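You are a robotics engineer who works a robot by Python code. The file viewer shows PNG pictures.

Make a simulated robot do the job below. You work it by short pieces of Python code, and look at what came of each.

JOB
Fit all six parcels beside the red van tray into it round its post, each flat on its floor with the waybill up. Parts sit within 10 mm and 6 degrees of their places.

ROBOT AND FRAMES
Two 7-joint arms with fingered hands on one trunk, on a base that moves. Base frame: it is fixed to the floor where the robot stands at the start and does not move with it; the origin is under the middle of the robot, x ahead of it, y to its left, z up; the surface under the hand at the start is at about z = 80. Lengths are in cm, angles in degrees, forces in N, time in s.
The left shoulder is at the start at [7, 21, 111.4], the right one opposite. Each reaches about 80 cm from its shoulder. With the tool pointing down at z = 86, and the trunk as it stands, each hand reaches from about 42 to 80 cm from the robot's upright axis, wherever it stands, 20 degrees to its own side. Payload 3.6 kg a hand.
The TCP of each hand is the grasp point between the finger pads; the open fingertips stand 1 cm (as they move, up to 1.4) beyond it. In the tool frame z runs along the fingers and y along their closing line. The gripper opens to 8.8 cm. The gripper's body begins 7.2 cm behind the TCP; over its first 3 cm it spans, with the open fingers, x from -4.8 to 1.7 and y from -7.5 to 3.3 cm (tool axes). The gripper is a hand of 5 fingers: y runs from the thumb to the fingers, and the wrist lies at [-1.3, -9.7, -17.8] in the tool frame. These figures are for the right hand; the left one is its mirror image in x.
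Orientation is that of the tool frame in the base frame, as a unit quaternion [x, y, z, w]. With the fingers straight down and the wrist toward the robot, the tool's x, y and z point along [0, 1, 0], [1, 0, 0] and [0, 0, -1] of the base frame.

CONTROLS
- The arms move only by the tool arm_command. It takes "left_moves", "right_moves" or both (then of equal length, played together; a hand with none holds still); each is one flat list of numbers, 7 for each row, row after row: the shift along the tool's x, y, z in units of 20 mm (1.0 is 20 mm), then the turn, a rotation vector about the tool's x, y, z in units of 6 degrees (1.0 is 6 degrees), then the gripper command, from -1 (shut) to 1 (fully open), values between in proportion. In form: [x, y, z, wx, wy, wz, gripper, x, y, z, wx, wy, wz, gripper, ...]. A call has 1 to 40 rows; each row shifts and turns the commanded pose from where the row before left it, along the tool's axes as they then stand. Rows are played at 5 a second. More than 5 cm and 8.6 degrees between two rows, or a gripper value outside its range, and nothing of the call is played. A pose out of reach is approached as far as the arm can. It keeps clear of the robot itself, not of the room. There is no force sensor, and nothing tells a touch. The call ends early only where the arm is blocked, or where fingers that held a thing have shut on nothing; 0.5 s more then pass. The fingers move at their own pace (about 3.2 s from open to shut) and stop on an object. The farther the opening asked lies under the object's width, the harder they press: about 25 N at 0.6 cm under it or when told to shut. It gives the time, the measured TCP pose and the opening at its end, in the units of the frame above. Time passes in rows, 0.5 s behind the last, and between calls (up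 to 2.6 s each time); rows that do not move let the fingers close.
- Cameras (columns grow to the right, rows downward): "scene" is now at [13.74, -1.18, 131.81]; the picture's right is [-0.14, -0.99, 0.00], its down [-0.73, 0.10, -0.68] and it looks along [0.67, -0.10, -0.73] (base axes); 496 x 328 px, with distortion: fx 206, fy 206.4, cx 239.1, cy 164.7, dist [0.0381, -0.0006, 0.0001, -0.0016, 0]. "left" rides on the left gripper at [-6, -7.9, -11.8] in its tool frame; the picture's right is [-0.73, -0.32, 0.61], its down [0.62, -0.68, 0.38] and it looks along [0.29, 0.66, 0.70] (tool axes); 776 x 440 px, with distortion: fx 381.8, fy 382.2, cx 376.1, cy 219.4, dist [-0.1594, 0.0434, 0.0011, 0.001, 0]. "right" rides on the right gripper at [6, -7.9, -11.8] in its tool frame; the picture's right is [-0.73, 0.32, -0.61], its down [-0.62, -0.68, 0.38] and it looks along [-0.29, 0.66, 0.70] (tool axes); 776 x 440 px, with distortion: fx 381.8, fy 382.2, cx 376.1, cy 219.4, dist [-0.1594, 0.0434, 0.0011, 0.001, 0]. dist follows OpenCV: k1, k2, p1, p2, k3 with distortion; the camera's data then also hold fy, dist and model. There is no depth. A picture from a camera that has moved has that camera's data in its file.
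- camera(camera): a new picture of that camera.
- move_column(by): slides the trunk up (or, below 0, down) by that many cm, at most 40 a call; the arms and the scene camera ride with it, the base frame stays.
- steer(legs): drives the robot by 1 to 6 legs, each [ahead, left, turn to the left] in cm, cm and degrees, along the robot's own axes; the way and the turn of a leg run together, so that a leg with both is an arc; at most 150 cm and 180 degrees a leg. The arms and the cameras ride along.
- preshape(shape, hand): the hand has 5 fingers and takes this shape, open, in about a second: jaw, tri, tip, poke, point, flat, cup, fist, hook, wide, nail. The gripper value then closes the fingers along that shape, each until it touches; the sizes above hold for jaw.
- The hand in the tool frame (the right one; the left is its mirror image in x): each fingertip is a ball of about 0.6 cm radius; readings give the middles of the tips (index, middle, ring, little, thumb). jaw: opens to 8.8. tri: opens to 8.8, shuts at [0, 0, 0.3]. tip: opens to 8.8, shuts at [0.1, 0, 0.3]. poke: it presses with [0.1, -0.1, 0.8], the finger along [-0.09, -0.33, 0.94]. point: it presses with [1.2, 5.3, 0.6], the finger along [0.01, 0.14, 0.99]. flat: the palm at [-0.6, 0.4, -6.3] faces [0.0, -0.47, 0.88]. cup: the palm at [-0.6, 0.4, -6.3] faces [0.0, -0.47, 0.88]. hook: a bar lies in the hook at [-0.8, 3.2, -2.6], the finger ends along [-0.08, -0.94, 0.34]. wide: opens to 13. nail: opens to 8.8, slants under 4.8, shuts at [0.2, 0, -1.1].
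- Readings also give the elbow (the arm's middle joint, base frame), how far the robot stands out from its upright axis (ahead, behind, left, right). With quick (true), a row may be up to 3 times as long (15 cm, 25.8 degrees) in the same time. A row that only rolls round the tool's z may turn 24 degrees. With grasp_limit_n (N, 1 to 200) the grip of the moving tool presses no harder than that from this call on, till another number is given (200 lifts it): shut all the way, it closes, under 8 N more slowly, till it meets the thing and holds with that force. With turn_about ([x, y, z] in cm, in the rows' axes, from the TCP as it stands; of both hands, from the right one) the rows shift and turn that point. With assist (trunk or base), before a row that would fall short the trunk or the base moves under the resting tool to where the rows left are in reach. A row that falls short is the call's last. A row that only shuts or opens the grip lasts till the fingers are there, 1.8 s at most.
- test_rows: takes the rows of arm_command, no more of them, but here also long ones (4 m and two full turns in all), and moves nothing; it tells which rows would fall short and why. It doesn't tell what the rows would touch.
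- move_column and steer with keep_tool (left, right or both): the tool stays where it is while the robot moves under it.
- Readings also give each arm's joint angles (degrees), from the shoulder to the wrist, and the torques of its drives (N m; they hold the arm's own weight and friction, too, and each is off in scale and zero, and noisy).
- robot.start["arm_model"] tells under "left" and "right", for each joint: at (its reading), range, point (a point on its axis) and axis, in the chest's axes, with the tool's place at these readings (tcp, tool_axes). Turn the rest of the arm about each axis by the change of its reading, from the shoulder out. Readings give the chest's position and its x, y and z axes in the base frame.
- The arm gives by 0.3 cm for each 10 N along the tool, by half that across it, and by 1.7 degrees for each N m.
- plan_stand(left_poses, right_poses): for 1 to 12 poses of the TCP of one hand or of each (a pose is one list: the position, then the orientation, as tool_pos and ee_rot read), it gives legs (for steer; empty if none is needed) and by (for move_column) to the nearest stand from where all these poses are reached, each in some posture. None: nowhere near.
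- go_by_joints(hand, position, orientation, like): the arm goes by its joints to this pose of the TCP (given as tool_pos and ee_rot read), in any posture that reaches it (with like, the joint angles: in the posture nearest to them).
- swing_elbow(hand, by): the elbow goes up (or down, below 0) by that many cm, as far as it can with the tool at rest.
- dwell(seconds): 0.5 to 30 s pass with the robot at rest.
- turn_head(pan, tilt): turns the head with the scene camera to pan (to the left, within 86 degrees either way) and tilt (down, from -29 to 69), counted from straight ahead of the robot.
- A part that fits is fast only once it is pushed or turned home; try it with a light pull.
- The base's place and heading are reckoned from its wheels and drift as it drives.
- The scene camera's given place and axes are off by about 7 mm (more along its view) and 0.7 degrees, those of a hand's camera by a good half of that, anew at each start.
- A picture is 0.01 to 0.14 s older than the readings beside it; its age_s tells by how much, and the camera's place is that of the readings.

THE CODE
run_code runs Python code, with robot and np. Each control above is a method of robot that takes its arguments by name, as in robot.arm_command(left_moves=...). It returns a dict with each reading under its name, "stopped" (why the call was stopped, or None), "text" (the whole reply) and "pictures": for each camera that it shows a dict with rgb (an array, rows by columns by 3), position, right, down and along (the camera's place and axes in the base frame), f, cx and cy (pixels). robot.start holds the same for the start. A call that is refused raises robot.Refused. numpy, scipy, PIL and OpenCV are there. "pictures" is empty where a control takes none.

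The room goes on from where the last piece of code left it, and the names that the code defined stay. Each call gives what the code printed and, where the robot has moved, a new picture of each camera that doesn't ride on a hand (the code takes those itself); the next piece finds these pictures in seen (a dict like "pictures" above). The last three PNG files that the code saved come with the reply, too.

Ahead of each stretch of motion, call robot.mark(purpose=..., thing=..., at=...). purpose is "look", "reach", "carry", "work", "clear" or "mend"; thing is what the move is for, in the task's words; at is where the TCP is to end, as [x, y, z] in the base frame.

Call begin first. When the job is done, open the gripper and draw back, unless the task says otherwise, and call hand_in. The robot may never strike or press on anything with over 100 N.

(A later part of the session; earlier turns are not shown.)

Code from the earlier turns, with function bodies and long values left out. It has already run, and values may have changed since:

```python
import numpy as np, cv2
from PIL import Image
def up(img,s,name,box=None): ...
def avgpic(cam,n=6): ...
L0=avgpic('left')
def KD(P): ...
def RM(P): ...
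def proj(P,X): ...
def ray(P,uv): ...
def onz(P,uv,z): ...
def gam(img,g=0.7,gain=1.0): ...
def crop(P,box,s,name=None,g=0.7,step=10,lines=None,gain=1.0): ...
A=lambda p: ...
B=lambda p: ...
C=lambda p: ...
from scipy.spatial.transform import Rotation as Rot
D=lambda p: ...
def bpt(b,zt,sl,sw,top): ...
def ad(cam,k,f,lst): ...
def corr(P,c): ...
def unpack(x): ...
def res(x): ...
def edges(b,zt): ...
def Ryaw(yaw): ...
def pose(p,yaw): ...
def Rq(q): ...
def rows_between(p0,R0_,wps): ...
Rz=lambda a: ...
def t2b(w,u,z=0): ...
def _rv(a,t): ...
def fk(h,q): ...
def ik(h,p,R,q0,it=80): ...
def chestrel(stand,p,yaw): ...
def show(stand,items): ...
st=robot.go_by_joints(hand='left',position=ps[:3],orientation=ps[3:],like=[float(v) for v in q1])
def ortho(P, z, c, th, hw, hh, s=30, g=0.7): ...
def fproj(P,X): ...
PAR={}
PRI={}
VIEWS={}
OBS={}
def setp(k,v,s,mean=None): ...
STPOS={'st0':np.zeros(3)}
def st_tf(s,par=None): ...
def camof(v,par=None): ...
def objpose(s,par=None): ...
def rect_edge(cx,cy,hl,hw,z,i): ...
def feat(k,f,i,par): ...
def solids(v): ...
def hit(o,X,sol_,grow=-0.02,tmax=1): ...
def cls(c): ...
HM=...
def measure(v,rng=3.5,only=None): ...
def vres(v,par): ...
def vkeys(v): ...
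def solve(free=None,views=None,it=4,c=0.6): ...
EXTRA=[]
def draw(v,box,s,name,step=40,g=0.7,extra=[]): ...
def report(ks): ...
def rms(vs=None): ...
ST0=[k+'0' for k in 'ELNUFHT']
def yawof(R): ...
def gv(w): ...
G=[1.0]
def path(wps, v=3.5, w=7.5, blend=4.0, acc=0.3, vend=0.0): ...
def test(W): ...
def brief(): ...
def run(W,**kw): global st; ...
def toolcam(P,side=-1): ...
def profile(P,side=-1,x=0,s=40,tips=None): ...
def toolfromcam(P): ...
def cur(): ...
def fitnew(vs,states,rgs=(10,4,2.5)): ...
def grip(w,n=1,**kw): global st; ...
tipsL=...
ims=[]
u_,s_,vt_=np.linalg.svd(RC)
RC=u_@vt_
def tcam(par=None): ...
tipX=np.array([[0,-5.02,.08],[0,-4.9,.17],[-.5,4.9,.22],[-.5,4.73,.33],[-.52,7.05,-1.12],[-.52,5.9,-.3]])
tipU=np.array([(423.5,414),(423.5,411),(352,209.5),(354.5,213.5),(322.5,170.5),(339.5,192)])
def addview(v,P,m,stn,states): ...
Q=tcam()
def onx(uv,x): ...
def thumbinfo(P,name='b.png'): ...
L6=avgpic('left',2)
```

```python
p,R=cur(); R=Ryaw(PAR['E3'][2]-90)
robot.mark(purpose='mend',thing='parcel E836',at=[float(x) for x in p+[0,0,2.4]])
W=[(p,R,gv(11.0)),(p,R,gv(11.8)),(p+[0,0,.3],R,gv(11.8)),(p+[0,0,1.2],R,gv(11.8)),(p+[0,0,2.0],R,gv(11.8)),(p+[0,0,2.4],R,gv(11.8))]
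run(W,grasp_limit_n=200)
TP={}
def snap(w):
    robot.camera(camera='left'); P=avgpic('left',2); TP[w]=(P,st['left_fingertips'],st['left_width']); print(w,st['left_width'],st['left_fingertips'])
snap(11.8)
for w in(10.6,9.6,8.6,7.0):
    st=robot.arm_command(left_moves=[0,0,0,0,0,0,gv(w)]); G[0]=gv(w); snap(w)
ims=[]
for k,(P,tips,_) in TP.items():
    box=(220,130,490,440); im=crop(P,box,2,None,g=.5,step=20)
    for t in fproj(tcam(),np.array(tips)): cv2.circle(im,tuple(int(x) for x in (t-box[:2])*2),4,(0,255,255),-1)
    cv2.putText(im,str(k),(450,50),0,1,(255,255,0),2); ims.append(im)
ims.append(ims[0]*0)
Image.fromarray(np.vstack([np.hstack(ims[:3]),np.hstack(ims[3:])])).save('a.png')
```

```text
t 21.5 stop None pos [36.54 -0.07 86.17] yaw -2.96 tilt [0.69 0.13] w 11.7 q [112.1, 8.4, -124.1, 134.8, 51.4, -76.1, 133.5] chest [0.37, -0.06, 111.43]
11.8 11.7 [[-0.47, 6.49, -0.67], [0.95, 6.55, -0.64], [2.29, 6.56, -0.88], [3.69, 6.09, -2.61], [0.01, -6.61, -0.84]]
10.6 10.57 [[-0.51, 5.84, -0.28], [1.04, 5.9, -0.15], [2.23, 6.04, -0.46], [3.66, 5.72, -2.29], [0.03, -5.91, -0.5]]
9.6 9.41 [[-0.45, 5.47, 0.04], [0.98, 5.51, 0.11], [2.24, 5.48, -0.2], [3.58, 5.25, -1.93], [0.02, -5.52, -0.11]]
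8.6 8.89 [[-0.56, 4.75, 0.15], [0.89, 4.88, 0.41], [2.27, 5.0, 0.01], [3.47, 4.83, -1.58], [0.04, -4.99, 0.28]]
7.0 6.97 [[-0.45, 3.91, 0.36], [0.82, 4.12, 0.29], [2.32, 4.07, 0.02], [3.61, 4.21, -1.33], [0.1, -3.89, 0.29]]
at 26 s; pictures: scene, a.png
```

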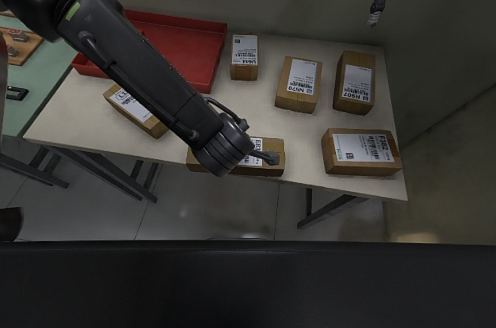

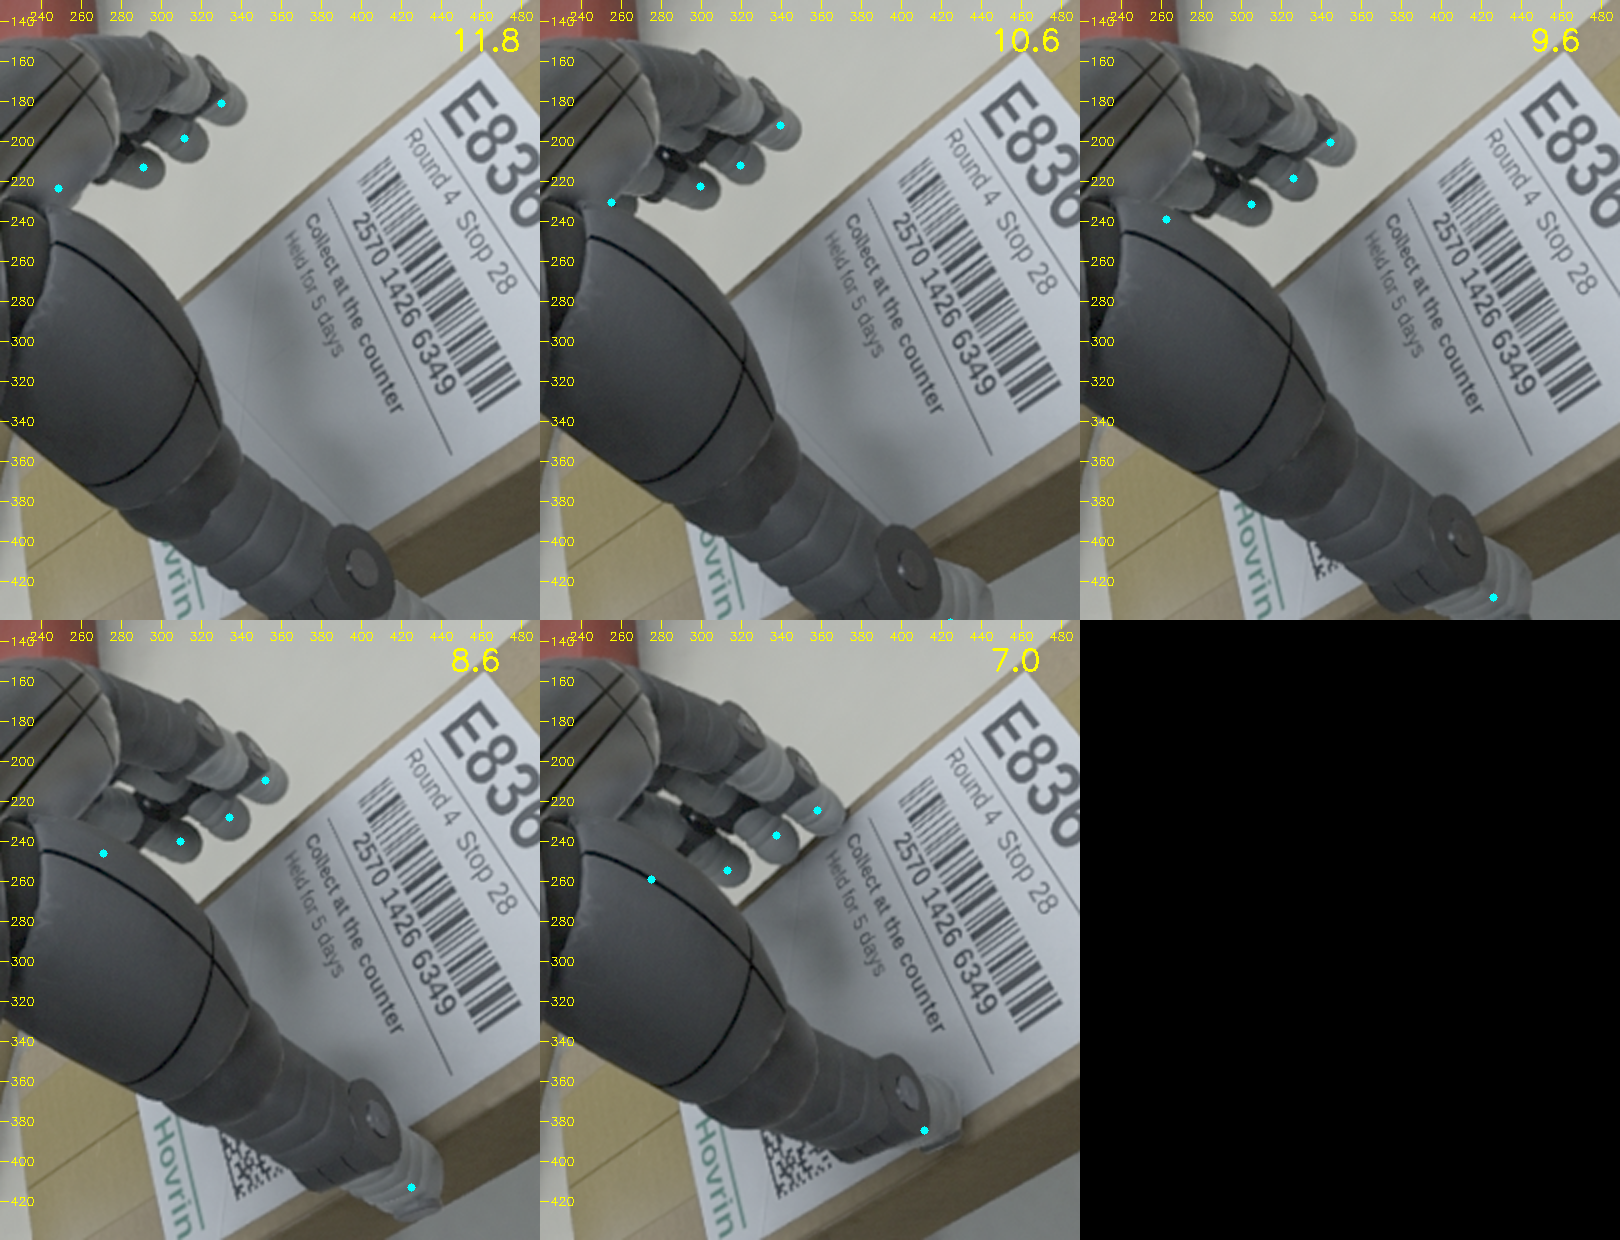

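```python
L7=TP[8.6][0]; setp('E4',PAR['E3'],[2,2,4]); STS=['E4']+ST0[1:]; addview('L7',L7,'left','st0',STS); fitnew(['L7'],['E4']); report(['zt','sE'])
yawE=PAR['E4'][2]-90; R=Ryaw(yawE); topE=PAR['zt'][0]+PAR['sE'][2]
gE=np.r_[PAR['E4'][:2],topE-1.15]-0.4*R[:,0]-1.3*R[:,1]
p,_=cur(); print(p,gE)
robot.mark(purpose='mend',thing='parcel E836',at=[float(x) for x in gE])
W=[(np.r_[p[:2]+(gE-p)[:2]*f,p[2]+(gE-p)[2]*z],R,gv(12.0)) for f,z in[(.1,0),(.3,0),(.5,0),(.7,0),(.85,0),(1,0.05),(1,.2),(1,.5),(1,.8),(1,1)]]
if test(W):
    run(W); print(st['left_fingertips']); thumbinfo(avgpic('left',2),'a.png')
    grip(7.7,grasp_limit_n=5); robot.camera(camera='left')
    L8=avgpic('left',3); thumbinfo(L8)
    setp('E5',PAR['E4'],[2,2,4]); addview('L8',L8,'left','st0',['E5']+ST0[1:]); draw('L8',(0,0,776,440),2,'c.png')
    print(robot.test_rows(left_moves=[0,0,0,0,0,0,0])['text'],cur()[0])
```

```text
{'L7': (16, 0.12)}
E4 [36.56  0.1  86.9 ] +- [0.08 0.07 0.17]
zt [79.84] +- [0.1]
sE [23.54  8.45  5.11  0.23 -0.04] +- [0.07 0.04 0.04 0.03 0.02]
[36.57 -0.07 86.19] [35.24 -0.22 83.8 ]
10 rows: every row is in reach
t 28.9 stop None pos [35.24 -0.34 84.02] yaw -2.90 tilt [ 0.15 -0.24] w 11.92 q [108.6, 5.9, -126.2, 134.9, 47.9, -77.6, 137.6] chest [0.37, -0.07, 111.45]
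[[-0.52, 6.4, -0.76], [0.89, 6.58, -0.68], [2.26, 6.64, -0.97], [3.75, 6.21, -2.83], [-0.09, -6.61, -0.78]]
t 30.8 stop None pos [35.04 -0.32 83.97] yaw -2.87 tilt [-0.14 -0.3 ] w 9.18 q [108.6, 6.0, -126.2, 135.0, 48.0, -77.5, 137.5] chest [0.15, -0.13, 111.58]
[[-0.53, 5.67, -0.26], [0.85, 5.57, 0.05], [2.37, 5.45, -0.28], [3.57, 5.01, -1.73], [0.02, -4.55, 0.27]] [35.14, -0.11, 83.84] [10.13, 1.44, 2.78, -0.58, -0.3, -0.35, 0.04]
every row is in reach
left fingertips at the last pose, as now bent (base frame): [[40.9, -1.0, 84.0], [40.7, 0.5, 83.8], [40.8, 1.9, 84.1], [40.4, 3.2, 85.6], [30.6, 0.1, 83.5]] [35.04 -0.32 83.97]
at 31 s; pictures: scene, a.png, b.png, c.png
```

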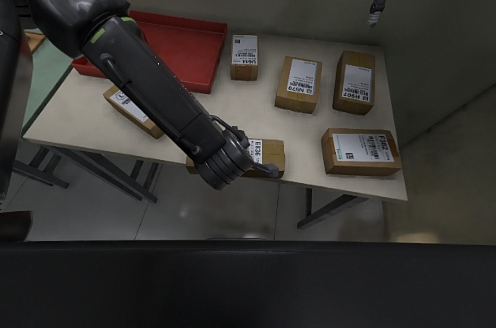

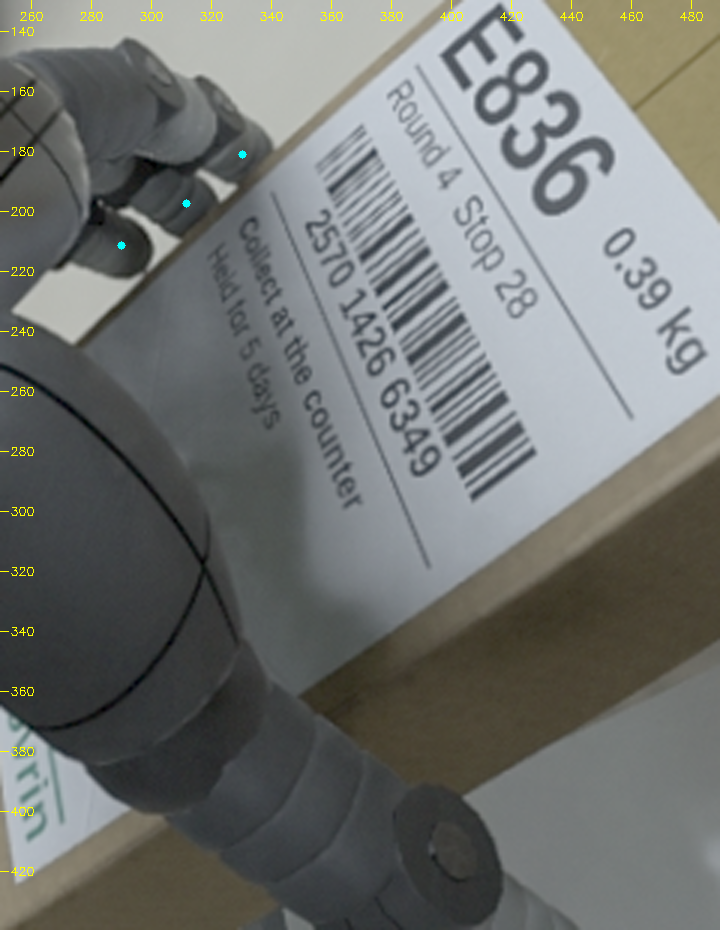

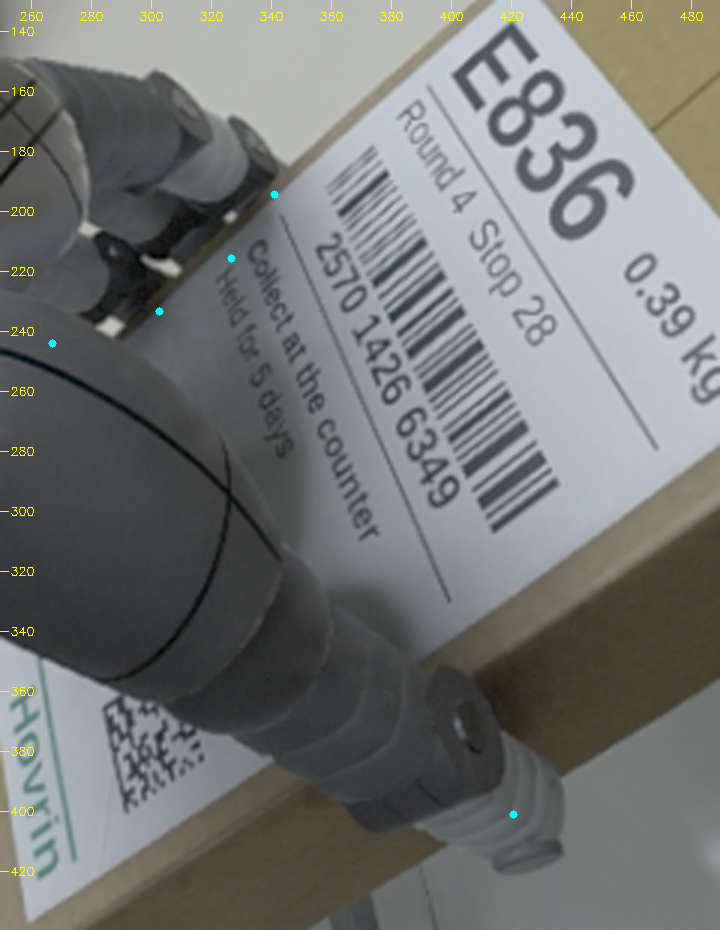

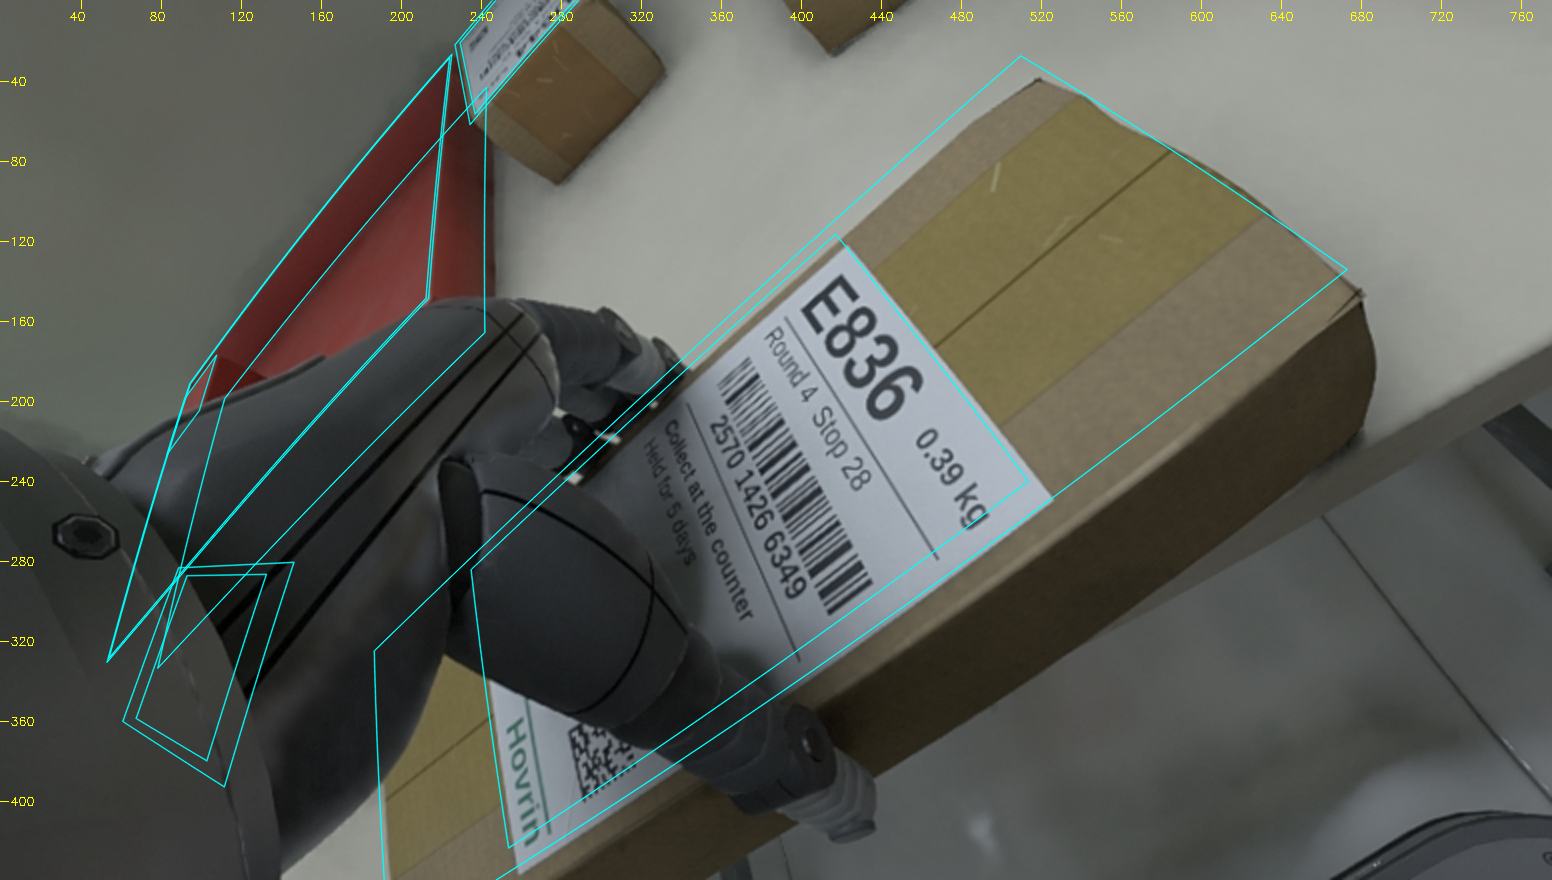

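```python
fitnew(['L8'],['E5'])
def inhand(v,s):
    Q=camof(v); T=tcam(); Rt=RM(Q).T@RM(T); pt=Q['position']-Rt@T['position']; R,t=objpose(s)
    top=Rt.T@(R@[0,0,PAR['s'+s[0]][2]]+t-pt); Rr=Rt.T@R
    print('top centre in tool',top,'long axis',Rr[:,0],'up',Rr[:,2]); return Rr,Rt.T@(t-pt),Rt,pt
inhand('L8','E5')
grip(7.0,n=3,grasp_limit_n=10); robot.camera(camera='left')
L9=avgpic('left',3); thumbinfo(L9)
setp('E6',PAR['E5'],[2,2,4]); addview('L9',L9,'left','st0',['E6']+ST0[1:]); draw('L9',(0,0,776,440),2,'c.png')
print(robot.test_rows(left_moves=[0,0,0,0,0,0,0])['text'],cur()[0])
```

```text
{'L8': (15, 0.1)}
E5 [35.98  0.07 87.6 ] +- [0.08 0.07 0.17]
top centre in tool [ 0.4   0.91 -0.97] long axis [ 1.   -0.01 -0.01] up [-0.01 -0.   -1.  ]
t 31.8 stop None pos [35.1  -0.32 83.94] yaw -2.86 tilt [-0.05 -0.31] w 9.72 q [108.6, 6.0, -126.2, 135.0, 47.8, -77.6, 137.6] chest [0.18, -0.13, 111.58]
[[-0.46, 5.53, -0.27], [0.85, 5.57, 0.05], [2.37, 5.45, -0.28], [3.57, 5.01, -1.73], [-0.07, -4.37, 0.33]] [35.13, -0.14, 83.89] [10.18, 1.01, 2.87, -0.19, -0.16, -0.39, 0.07]
every row is in reach
left fingertips at the last pose, as now bent (base frame): [[40.8, -1.0, 84.0], [40.7, 0.5, 83.8], [40.8, 1.9, 84.1], [40.4, 3.2, 85.6], [30.9, 0.1, 83.5]] [35.1  -0.32 83.94]
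at 32 s; pictures: scene, b.png, c.png
```

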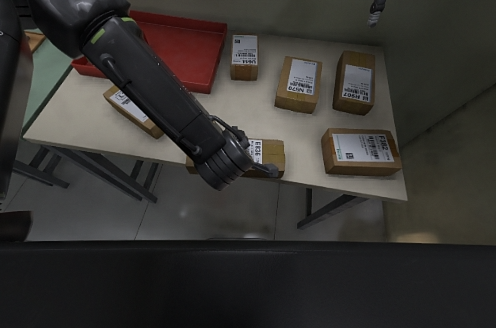

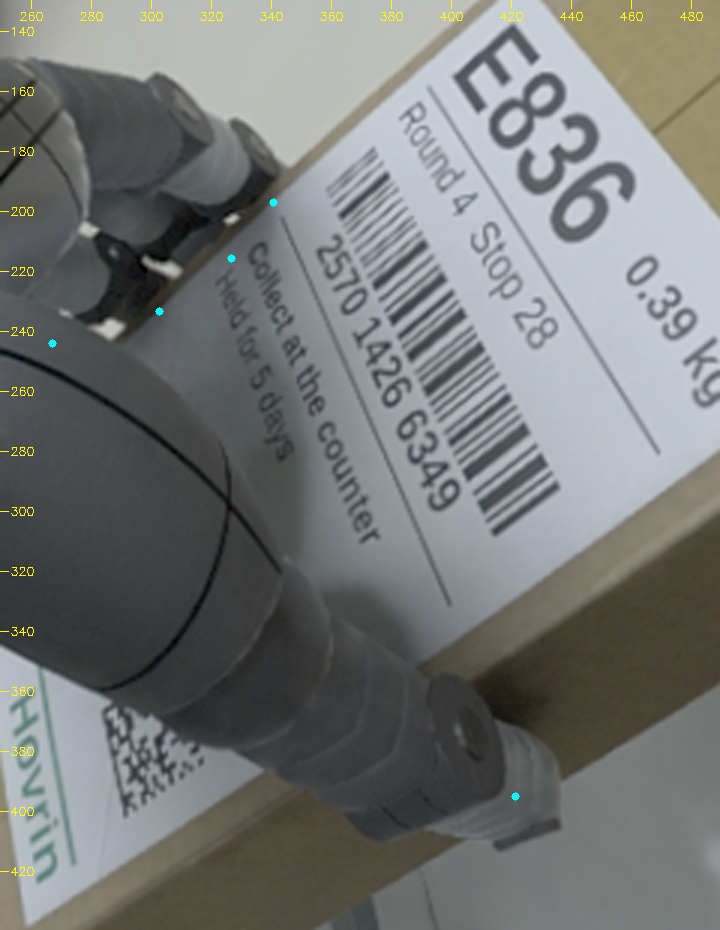

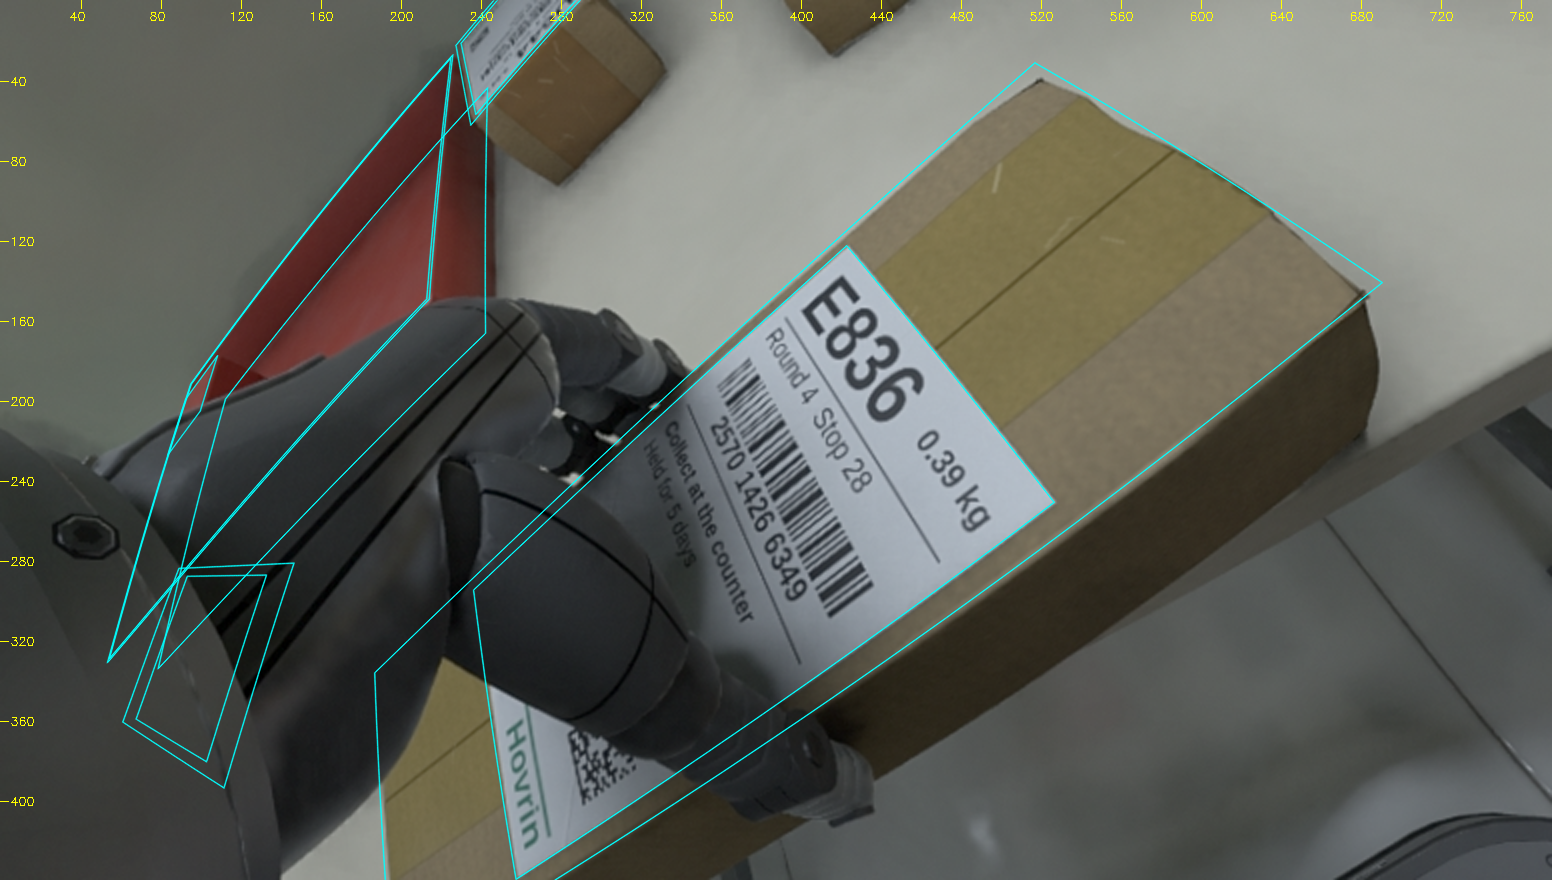

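```python
p,R=cur()
robot.mark(purpose='carry',thing='parcel E836',at=[float(x) for x in p+[.8,0,2.6]])
W=[(p+[x,0,z],R,G[0]) for x,z in[(0,.2),(0,.6),(.1,1.1),(.3,1.7),(.6,2.3),(.8,2.6)]]
if test(W):
    run(W,grasp_limit_n=14); print(st['left_fingertips'],st['left_joint torques']); robot.camera(camera='left')
    L10=avgpic('left',3); thumbinfo(L10)
    del VIEWS['L9'],OBS['L9']
    p2,R2=cur()
    setp('Eh1',np.r_[PAR['E5'][:2]+(p2-p)[:2],PAR['E5'][2],PAR['zt'][0]+(p2-p)[2],0,0],[2,2,4,2,5,5]); addview('L10',L10,'left','st0',['Eh1']+ST0[1:]); draw('L10',(0,0,776,440),2,'c.png')
```

```text
6 rows: every row is in reach
t 33.4 stop None pos [35.73 -0.15 86.32] yaw -2.91 tilt [-0.1 -0.3] w 8.98 q [113.0, 8.0, -123.6, 135.7, 52.5, -75.7, 134.5] chest [0.38, -0.0, 111.33]
[[-0.45, 5.46, -0.19], [0.88, 5.37, 0.09], [2.37, 5.45, -0.28], [3.65, 4.72, -1.67], [-0.14, -4.17, 0.44]] [11.47, 1.61, 4.83, -0.74, -0.48, -0.49, 0.06]
at 33 s; pictures: scene, b.png, c.png
```

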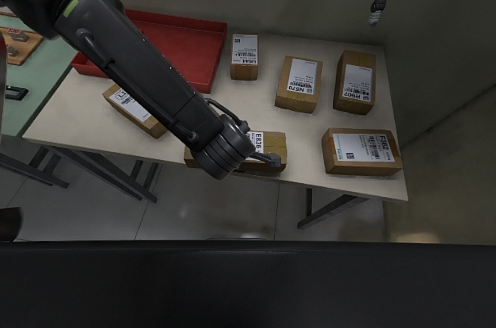

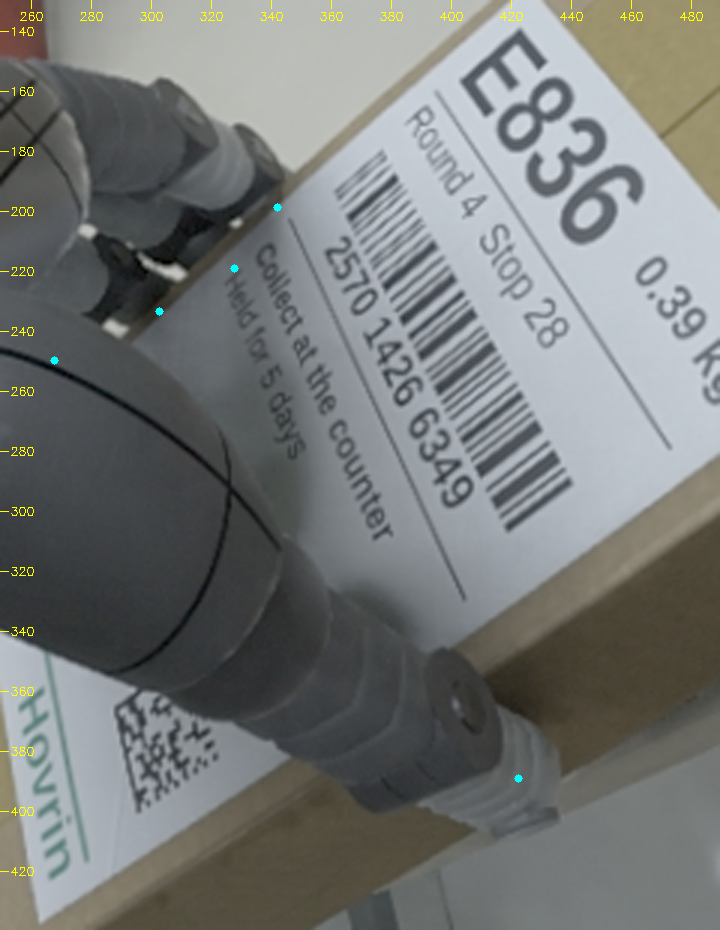

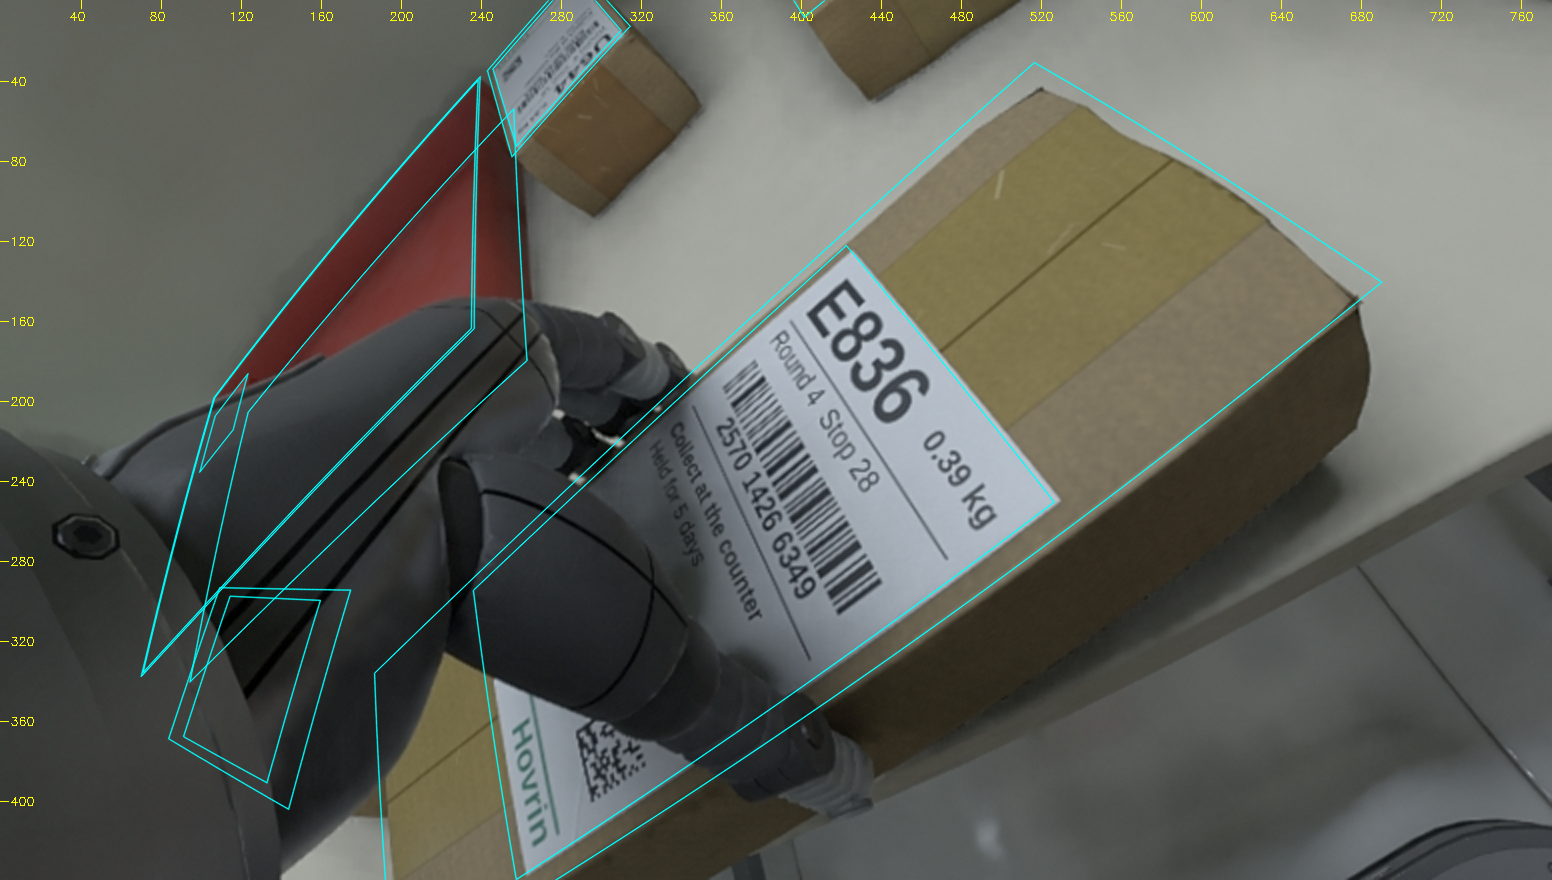

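```python
fitnew(['L10'],['Eh1']); HE=inhand('L10','Eh1')
p,R=cur()
robot.mark(purpose='carry',thing='parcel E836',at=[83.5,16.8,84.8])
W=path([(p+[2.5,1,5],R,G[0]),([49,9,92.5],0,G[0])],v=2.6,acc=.25)
if test(W):
    run(W); print(st['left_fingertips'])
    st=robot.steer(legs=[[10,-0.8,-9.3]]); print(st['text'])
    L11=avgpic('left',3); S4=avgpic('scene',6); R4=avgpic('right',4)
    crop(L11,(0,0,776,440),2,'a.png',step=40)
```

```text
{'L10': (16, 0.13)}
Eh1 [36.76  0.26 88.03 82.03 -0.46 -1.3 ] +- [0.12 0.08 0.2  0.13 0.44 0.42]
top centre in tool [ 0.37  0.92 -0.81] long axis [ 1.   -0.02 -0.03] up [-0.03 -0.01 -1.  ]
11 rows: every row is in reach
t 36.2 stop None pos [49.26  8.82 92.56] yaw -0.18 tilt [-0.04  0.21] w 8.98 q [120.3, 31.5, -126.1, 122.2, 61.1, -61.1, 100.0] chest [0.39, 0.02, 111.38]
[[-0.53, 5.58, -0.21], [0.91, 5.57, 0.07], [2.26, 5.44, -0.17], [3.65, 4.72, -1.67], [0.14, -4.37, 0.22]]
t: 37.9
left_tool_pos: [60.11, -0.74, 92.59]
left_ee_rot: [0.763, 0.647, 0.001, -0.002]
left_width: 8.91
left_shape: wide
left_fingertips: [[-0.53, 5.58, -0.21], [0.91, 5.57, 0.07], [2.32, 5.41, -0.27], [3.65, 4.72, -1.67], [-0.03, -4.06, 0.43]]
left_joint angles: [120.3, 31.5, -126.1, 122.1, 61.1, -61.1, 100.0]
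left_joint torques: [13.6, -0.11, 5.86, -1.8, -0.73, -0.14, 0.13]
left_elbow: [46.76, 27.98, 123.86]
right_tool_pos: [58.29, -31.85, 108.02]
right_ee_rot: [0.762, 0.647, -0.001, -0.001]
right_width: 8.74
right_shape: jaw
right_fingertips: [[0.48, 4.86, 0.23], [-0.91, 5.08, 0.27], [-2.27, 4.99, 0.04], [-3.58, 4.74, -1.56], [0.02, -5.06, 0.02]]
right_joint angles: [113.8, 56.9, -91.9, 111.6, -101.5, 80.7, -124.2]
right_joint torques: [11.48, -1.96, 6.07, -1.59, -0.27, -0.27, 0.03]
right_elbow: [26.65, -49.83, 119.05]
trunk travel left (down, up): [-65.1, 28.9]
robot x, y, heading: [9.61, -1.27, -9.6]
stands out: [59.1, 26.7, 42.3, 51.8]
chest position: [10.28, -1.76, 111.42]
chest axes: [[0.9867, -0.1626, -0.0046], [0.1626, 0.9867, 0.0008], [0.0044, -0.0015, 1.0]]
head pan, tilt: [-0.1, 64.9]
at 38 s; pictures: scene, a.png
```

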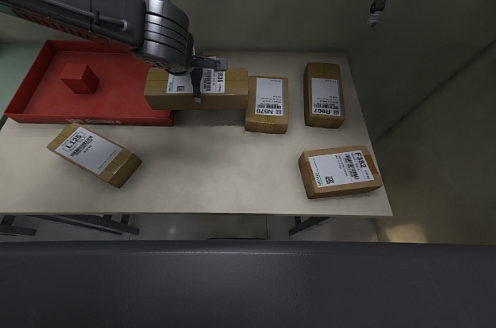

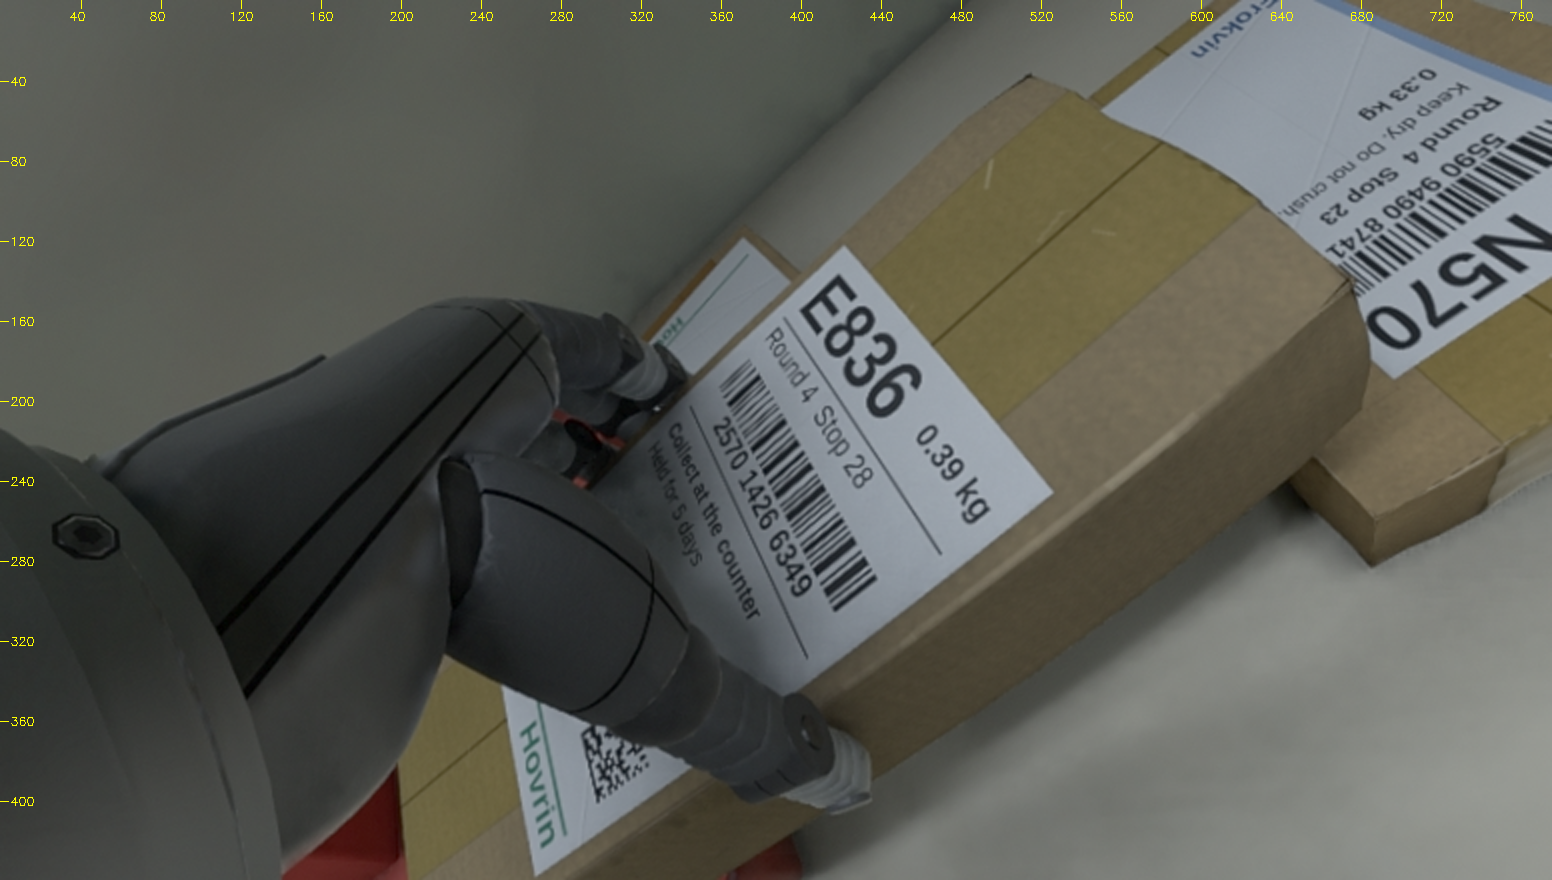

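```python
def newstand(name,prev):
    STPOS[name]=np.r_[st['robot x, y, heading'][:2],0]; setp(name,PAR[prev],[1.5,1.5,1.5])
def toolworld(v):
    Q=camof(v); T=tcam(); Rt=RM(Q).T@RM(T); return Q['position']-Rt@T['position'],Rt
def heldstate(name,v,H):
    pt,Rt=toolworld(v); R=Rt@H[0]; t=Rt@H[1]+pt; yw=np.degrees(np.arctan2(R[1,0],R[0,0])); rv=Rot.from_matrix(Rz(yw).T@R).as_rotvec(degrees=True)
    setp(name,[t[0],t[1],yw,t[2],rv[0],rv[1]],[1,1,4,1,4,4])
newstand('st1','st0'); STS=['Eh2']+ST0[1:]
addview('L11',L11,'left','st1',STS); addview('S4',S4,'scene','st1',STS); addview('R4',R4,'right','st1',STS); heldstate('Eh2','L11',HE)
fitnew(['L11','S4','R4'],['Eh2','st1']); HE=inhand('L11','Eh2'); report(['zt','cleft','cscene','cright','sT','T0','sE','sN','sH','sF','sL','sU'])
draw('L11',(0,0,776,440),2,'a.png');draw('S4',(0,0,420,220),4,'b.png');draw('R4',(0,0,776,440),2,'c.png')
```

```text
{'L11': (14, 0.23), 'S4': (53, 0.23), 'R4': (16, 0.17)}
Eh2 [60.88 -0.61 82.01 88.15  0.19  0.47] +- [0.11 0.07 0.2  0.11 0.33 0.28]
st1 [0.   0.04 0.11] +- [0.06 0.07 0.06]
top centre in tool [ 0.38  0.91 -0.85] long axis [ 1.   -0.02  0.01] up [ 0.01  0.   -1.  ]
zt [79.82] +- [0.1]
cleft [ 0.26 -0.15 -0.36 -0.15 -0.25 -0.06] +- [0.04 0.05 0.09 0.09 0.06 0.08]
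cscene [ 0.17 -0.31  0.75  0.26 -0.49  0.61] +- [0.09 0.07 0.15 0.07 0.08 0.1 ]
cright [-0.12  0.26  0.22  0.23  0.08  0.14] +- [0.1  0.09 0.12 0.12 0.13 0.11]
sT [41.58 28.56  3.86  0.21  0.47  6.51  0.99  5.56  6.15] +- [0.1  0.09 0.04 0.03 0.04 0.03 0.04 0.03 0.05]
T0 [76.42 26.67 80.5 ] +- [0.13 0.1  0.13]
sE [23.52  8.42  5.13  0.24 -0.05] +- [0.06 0.04 0.03 0.02 0.02]
sN [16.51 11.58  4.83  0.84 -0.49] +- [0.06 0.06 0.03 0.03 0.03]
sH [20.62  9.61  4.49 -2.81  0.08] +- [0.09 0.07 0.06 0.04 0.03]
sF [15.41 10.46  5.6   0.47  0.11] +- [0.08 0.08 0.07 0.04 0.04]
sL [18.37  8.53  5.34  0.12 -0.  ] +- [0.08 0.06 0.04 0.04 0.03]
sU [14.37  8.52  5.64 -0.12  0.02] +- [0.06 0.05 0.03 0.03 0.02]
at 38 s; pictures: a.png, b.png, c.png
```

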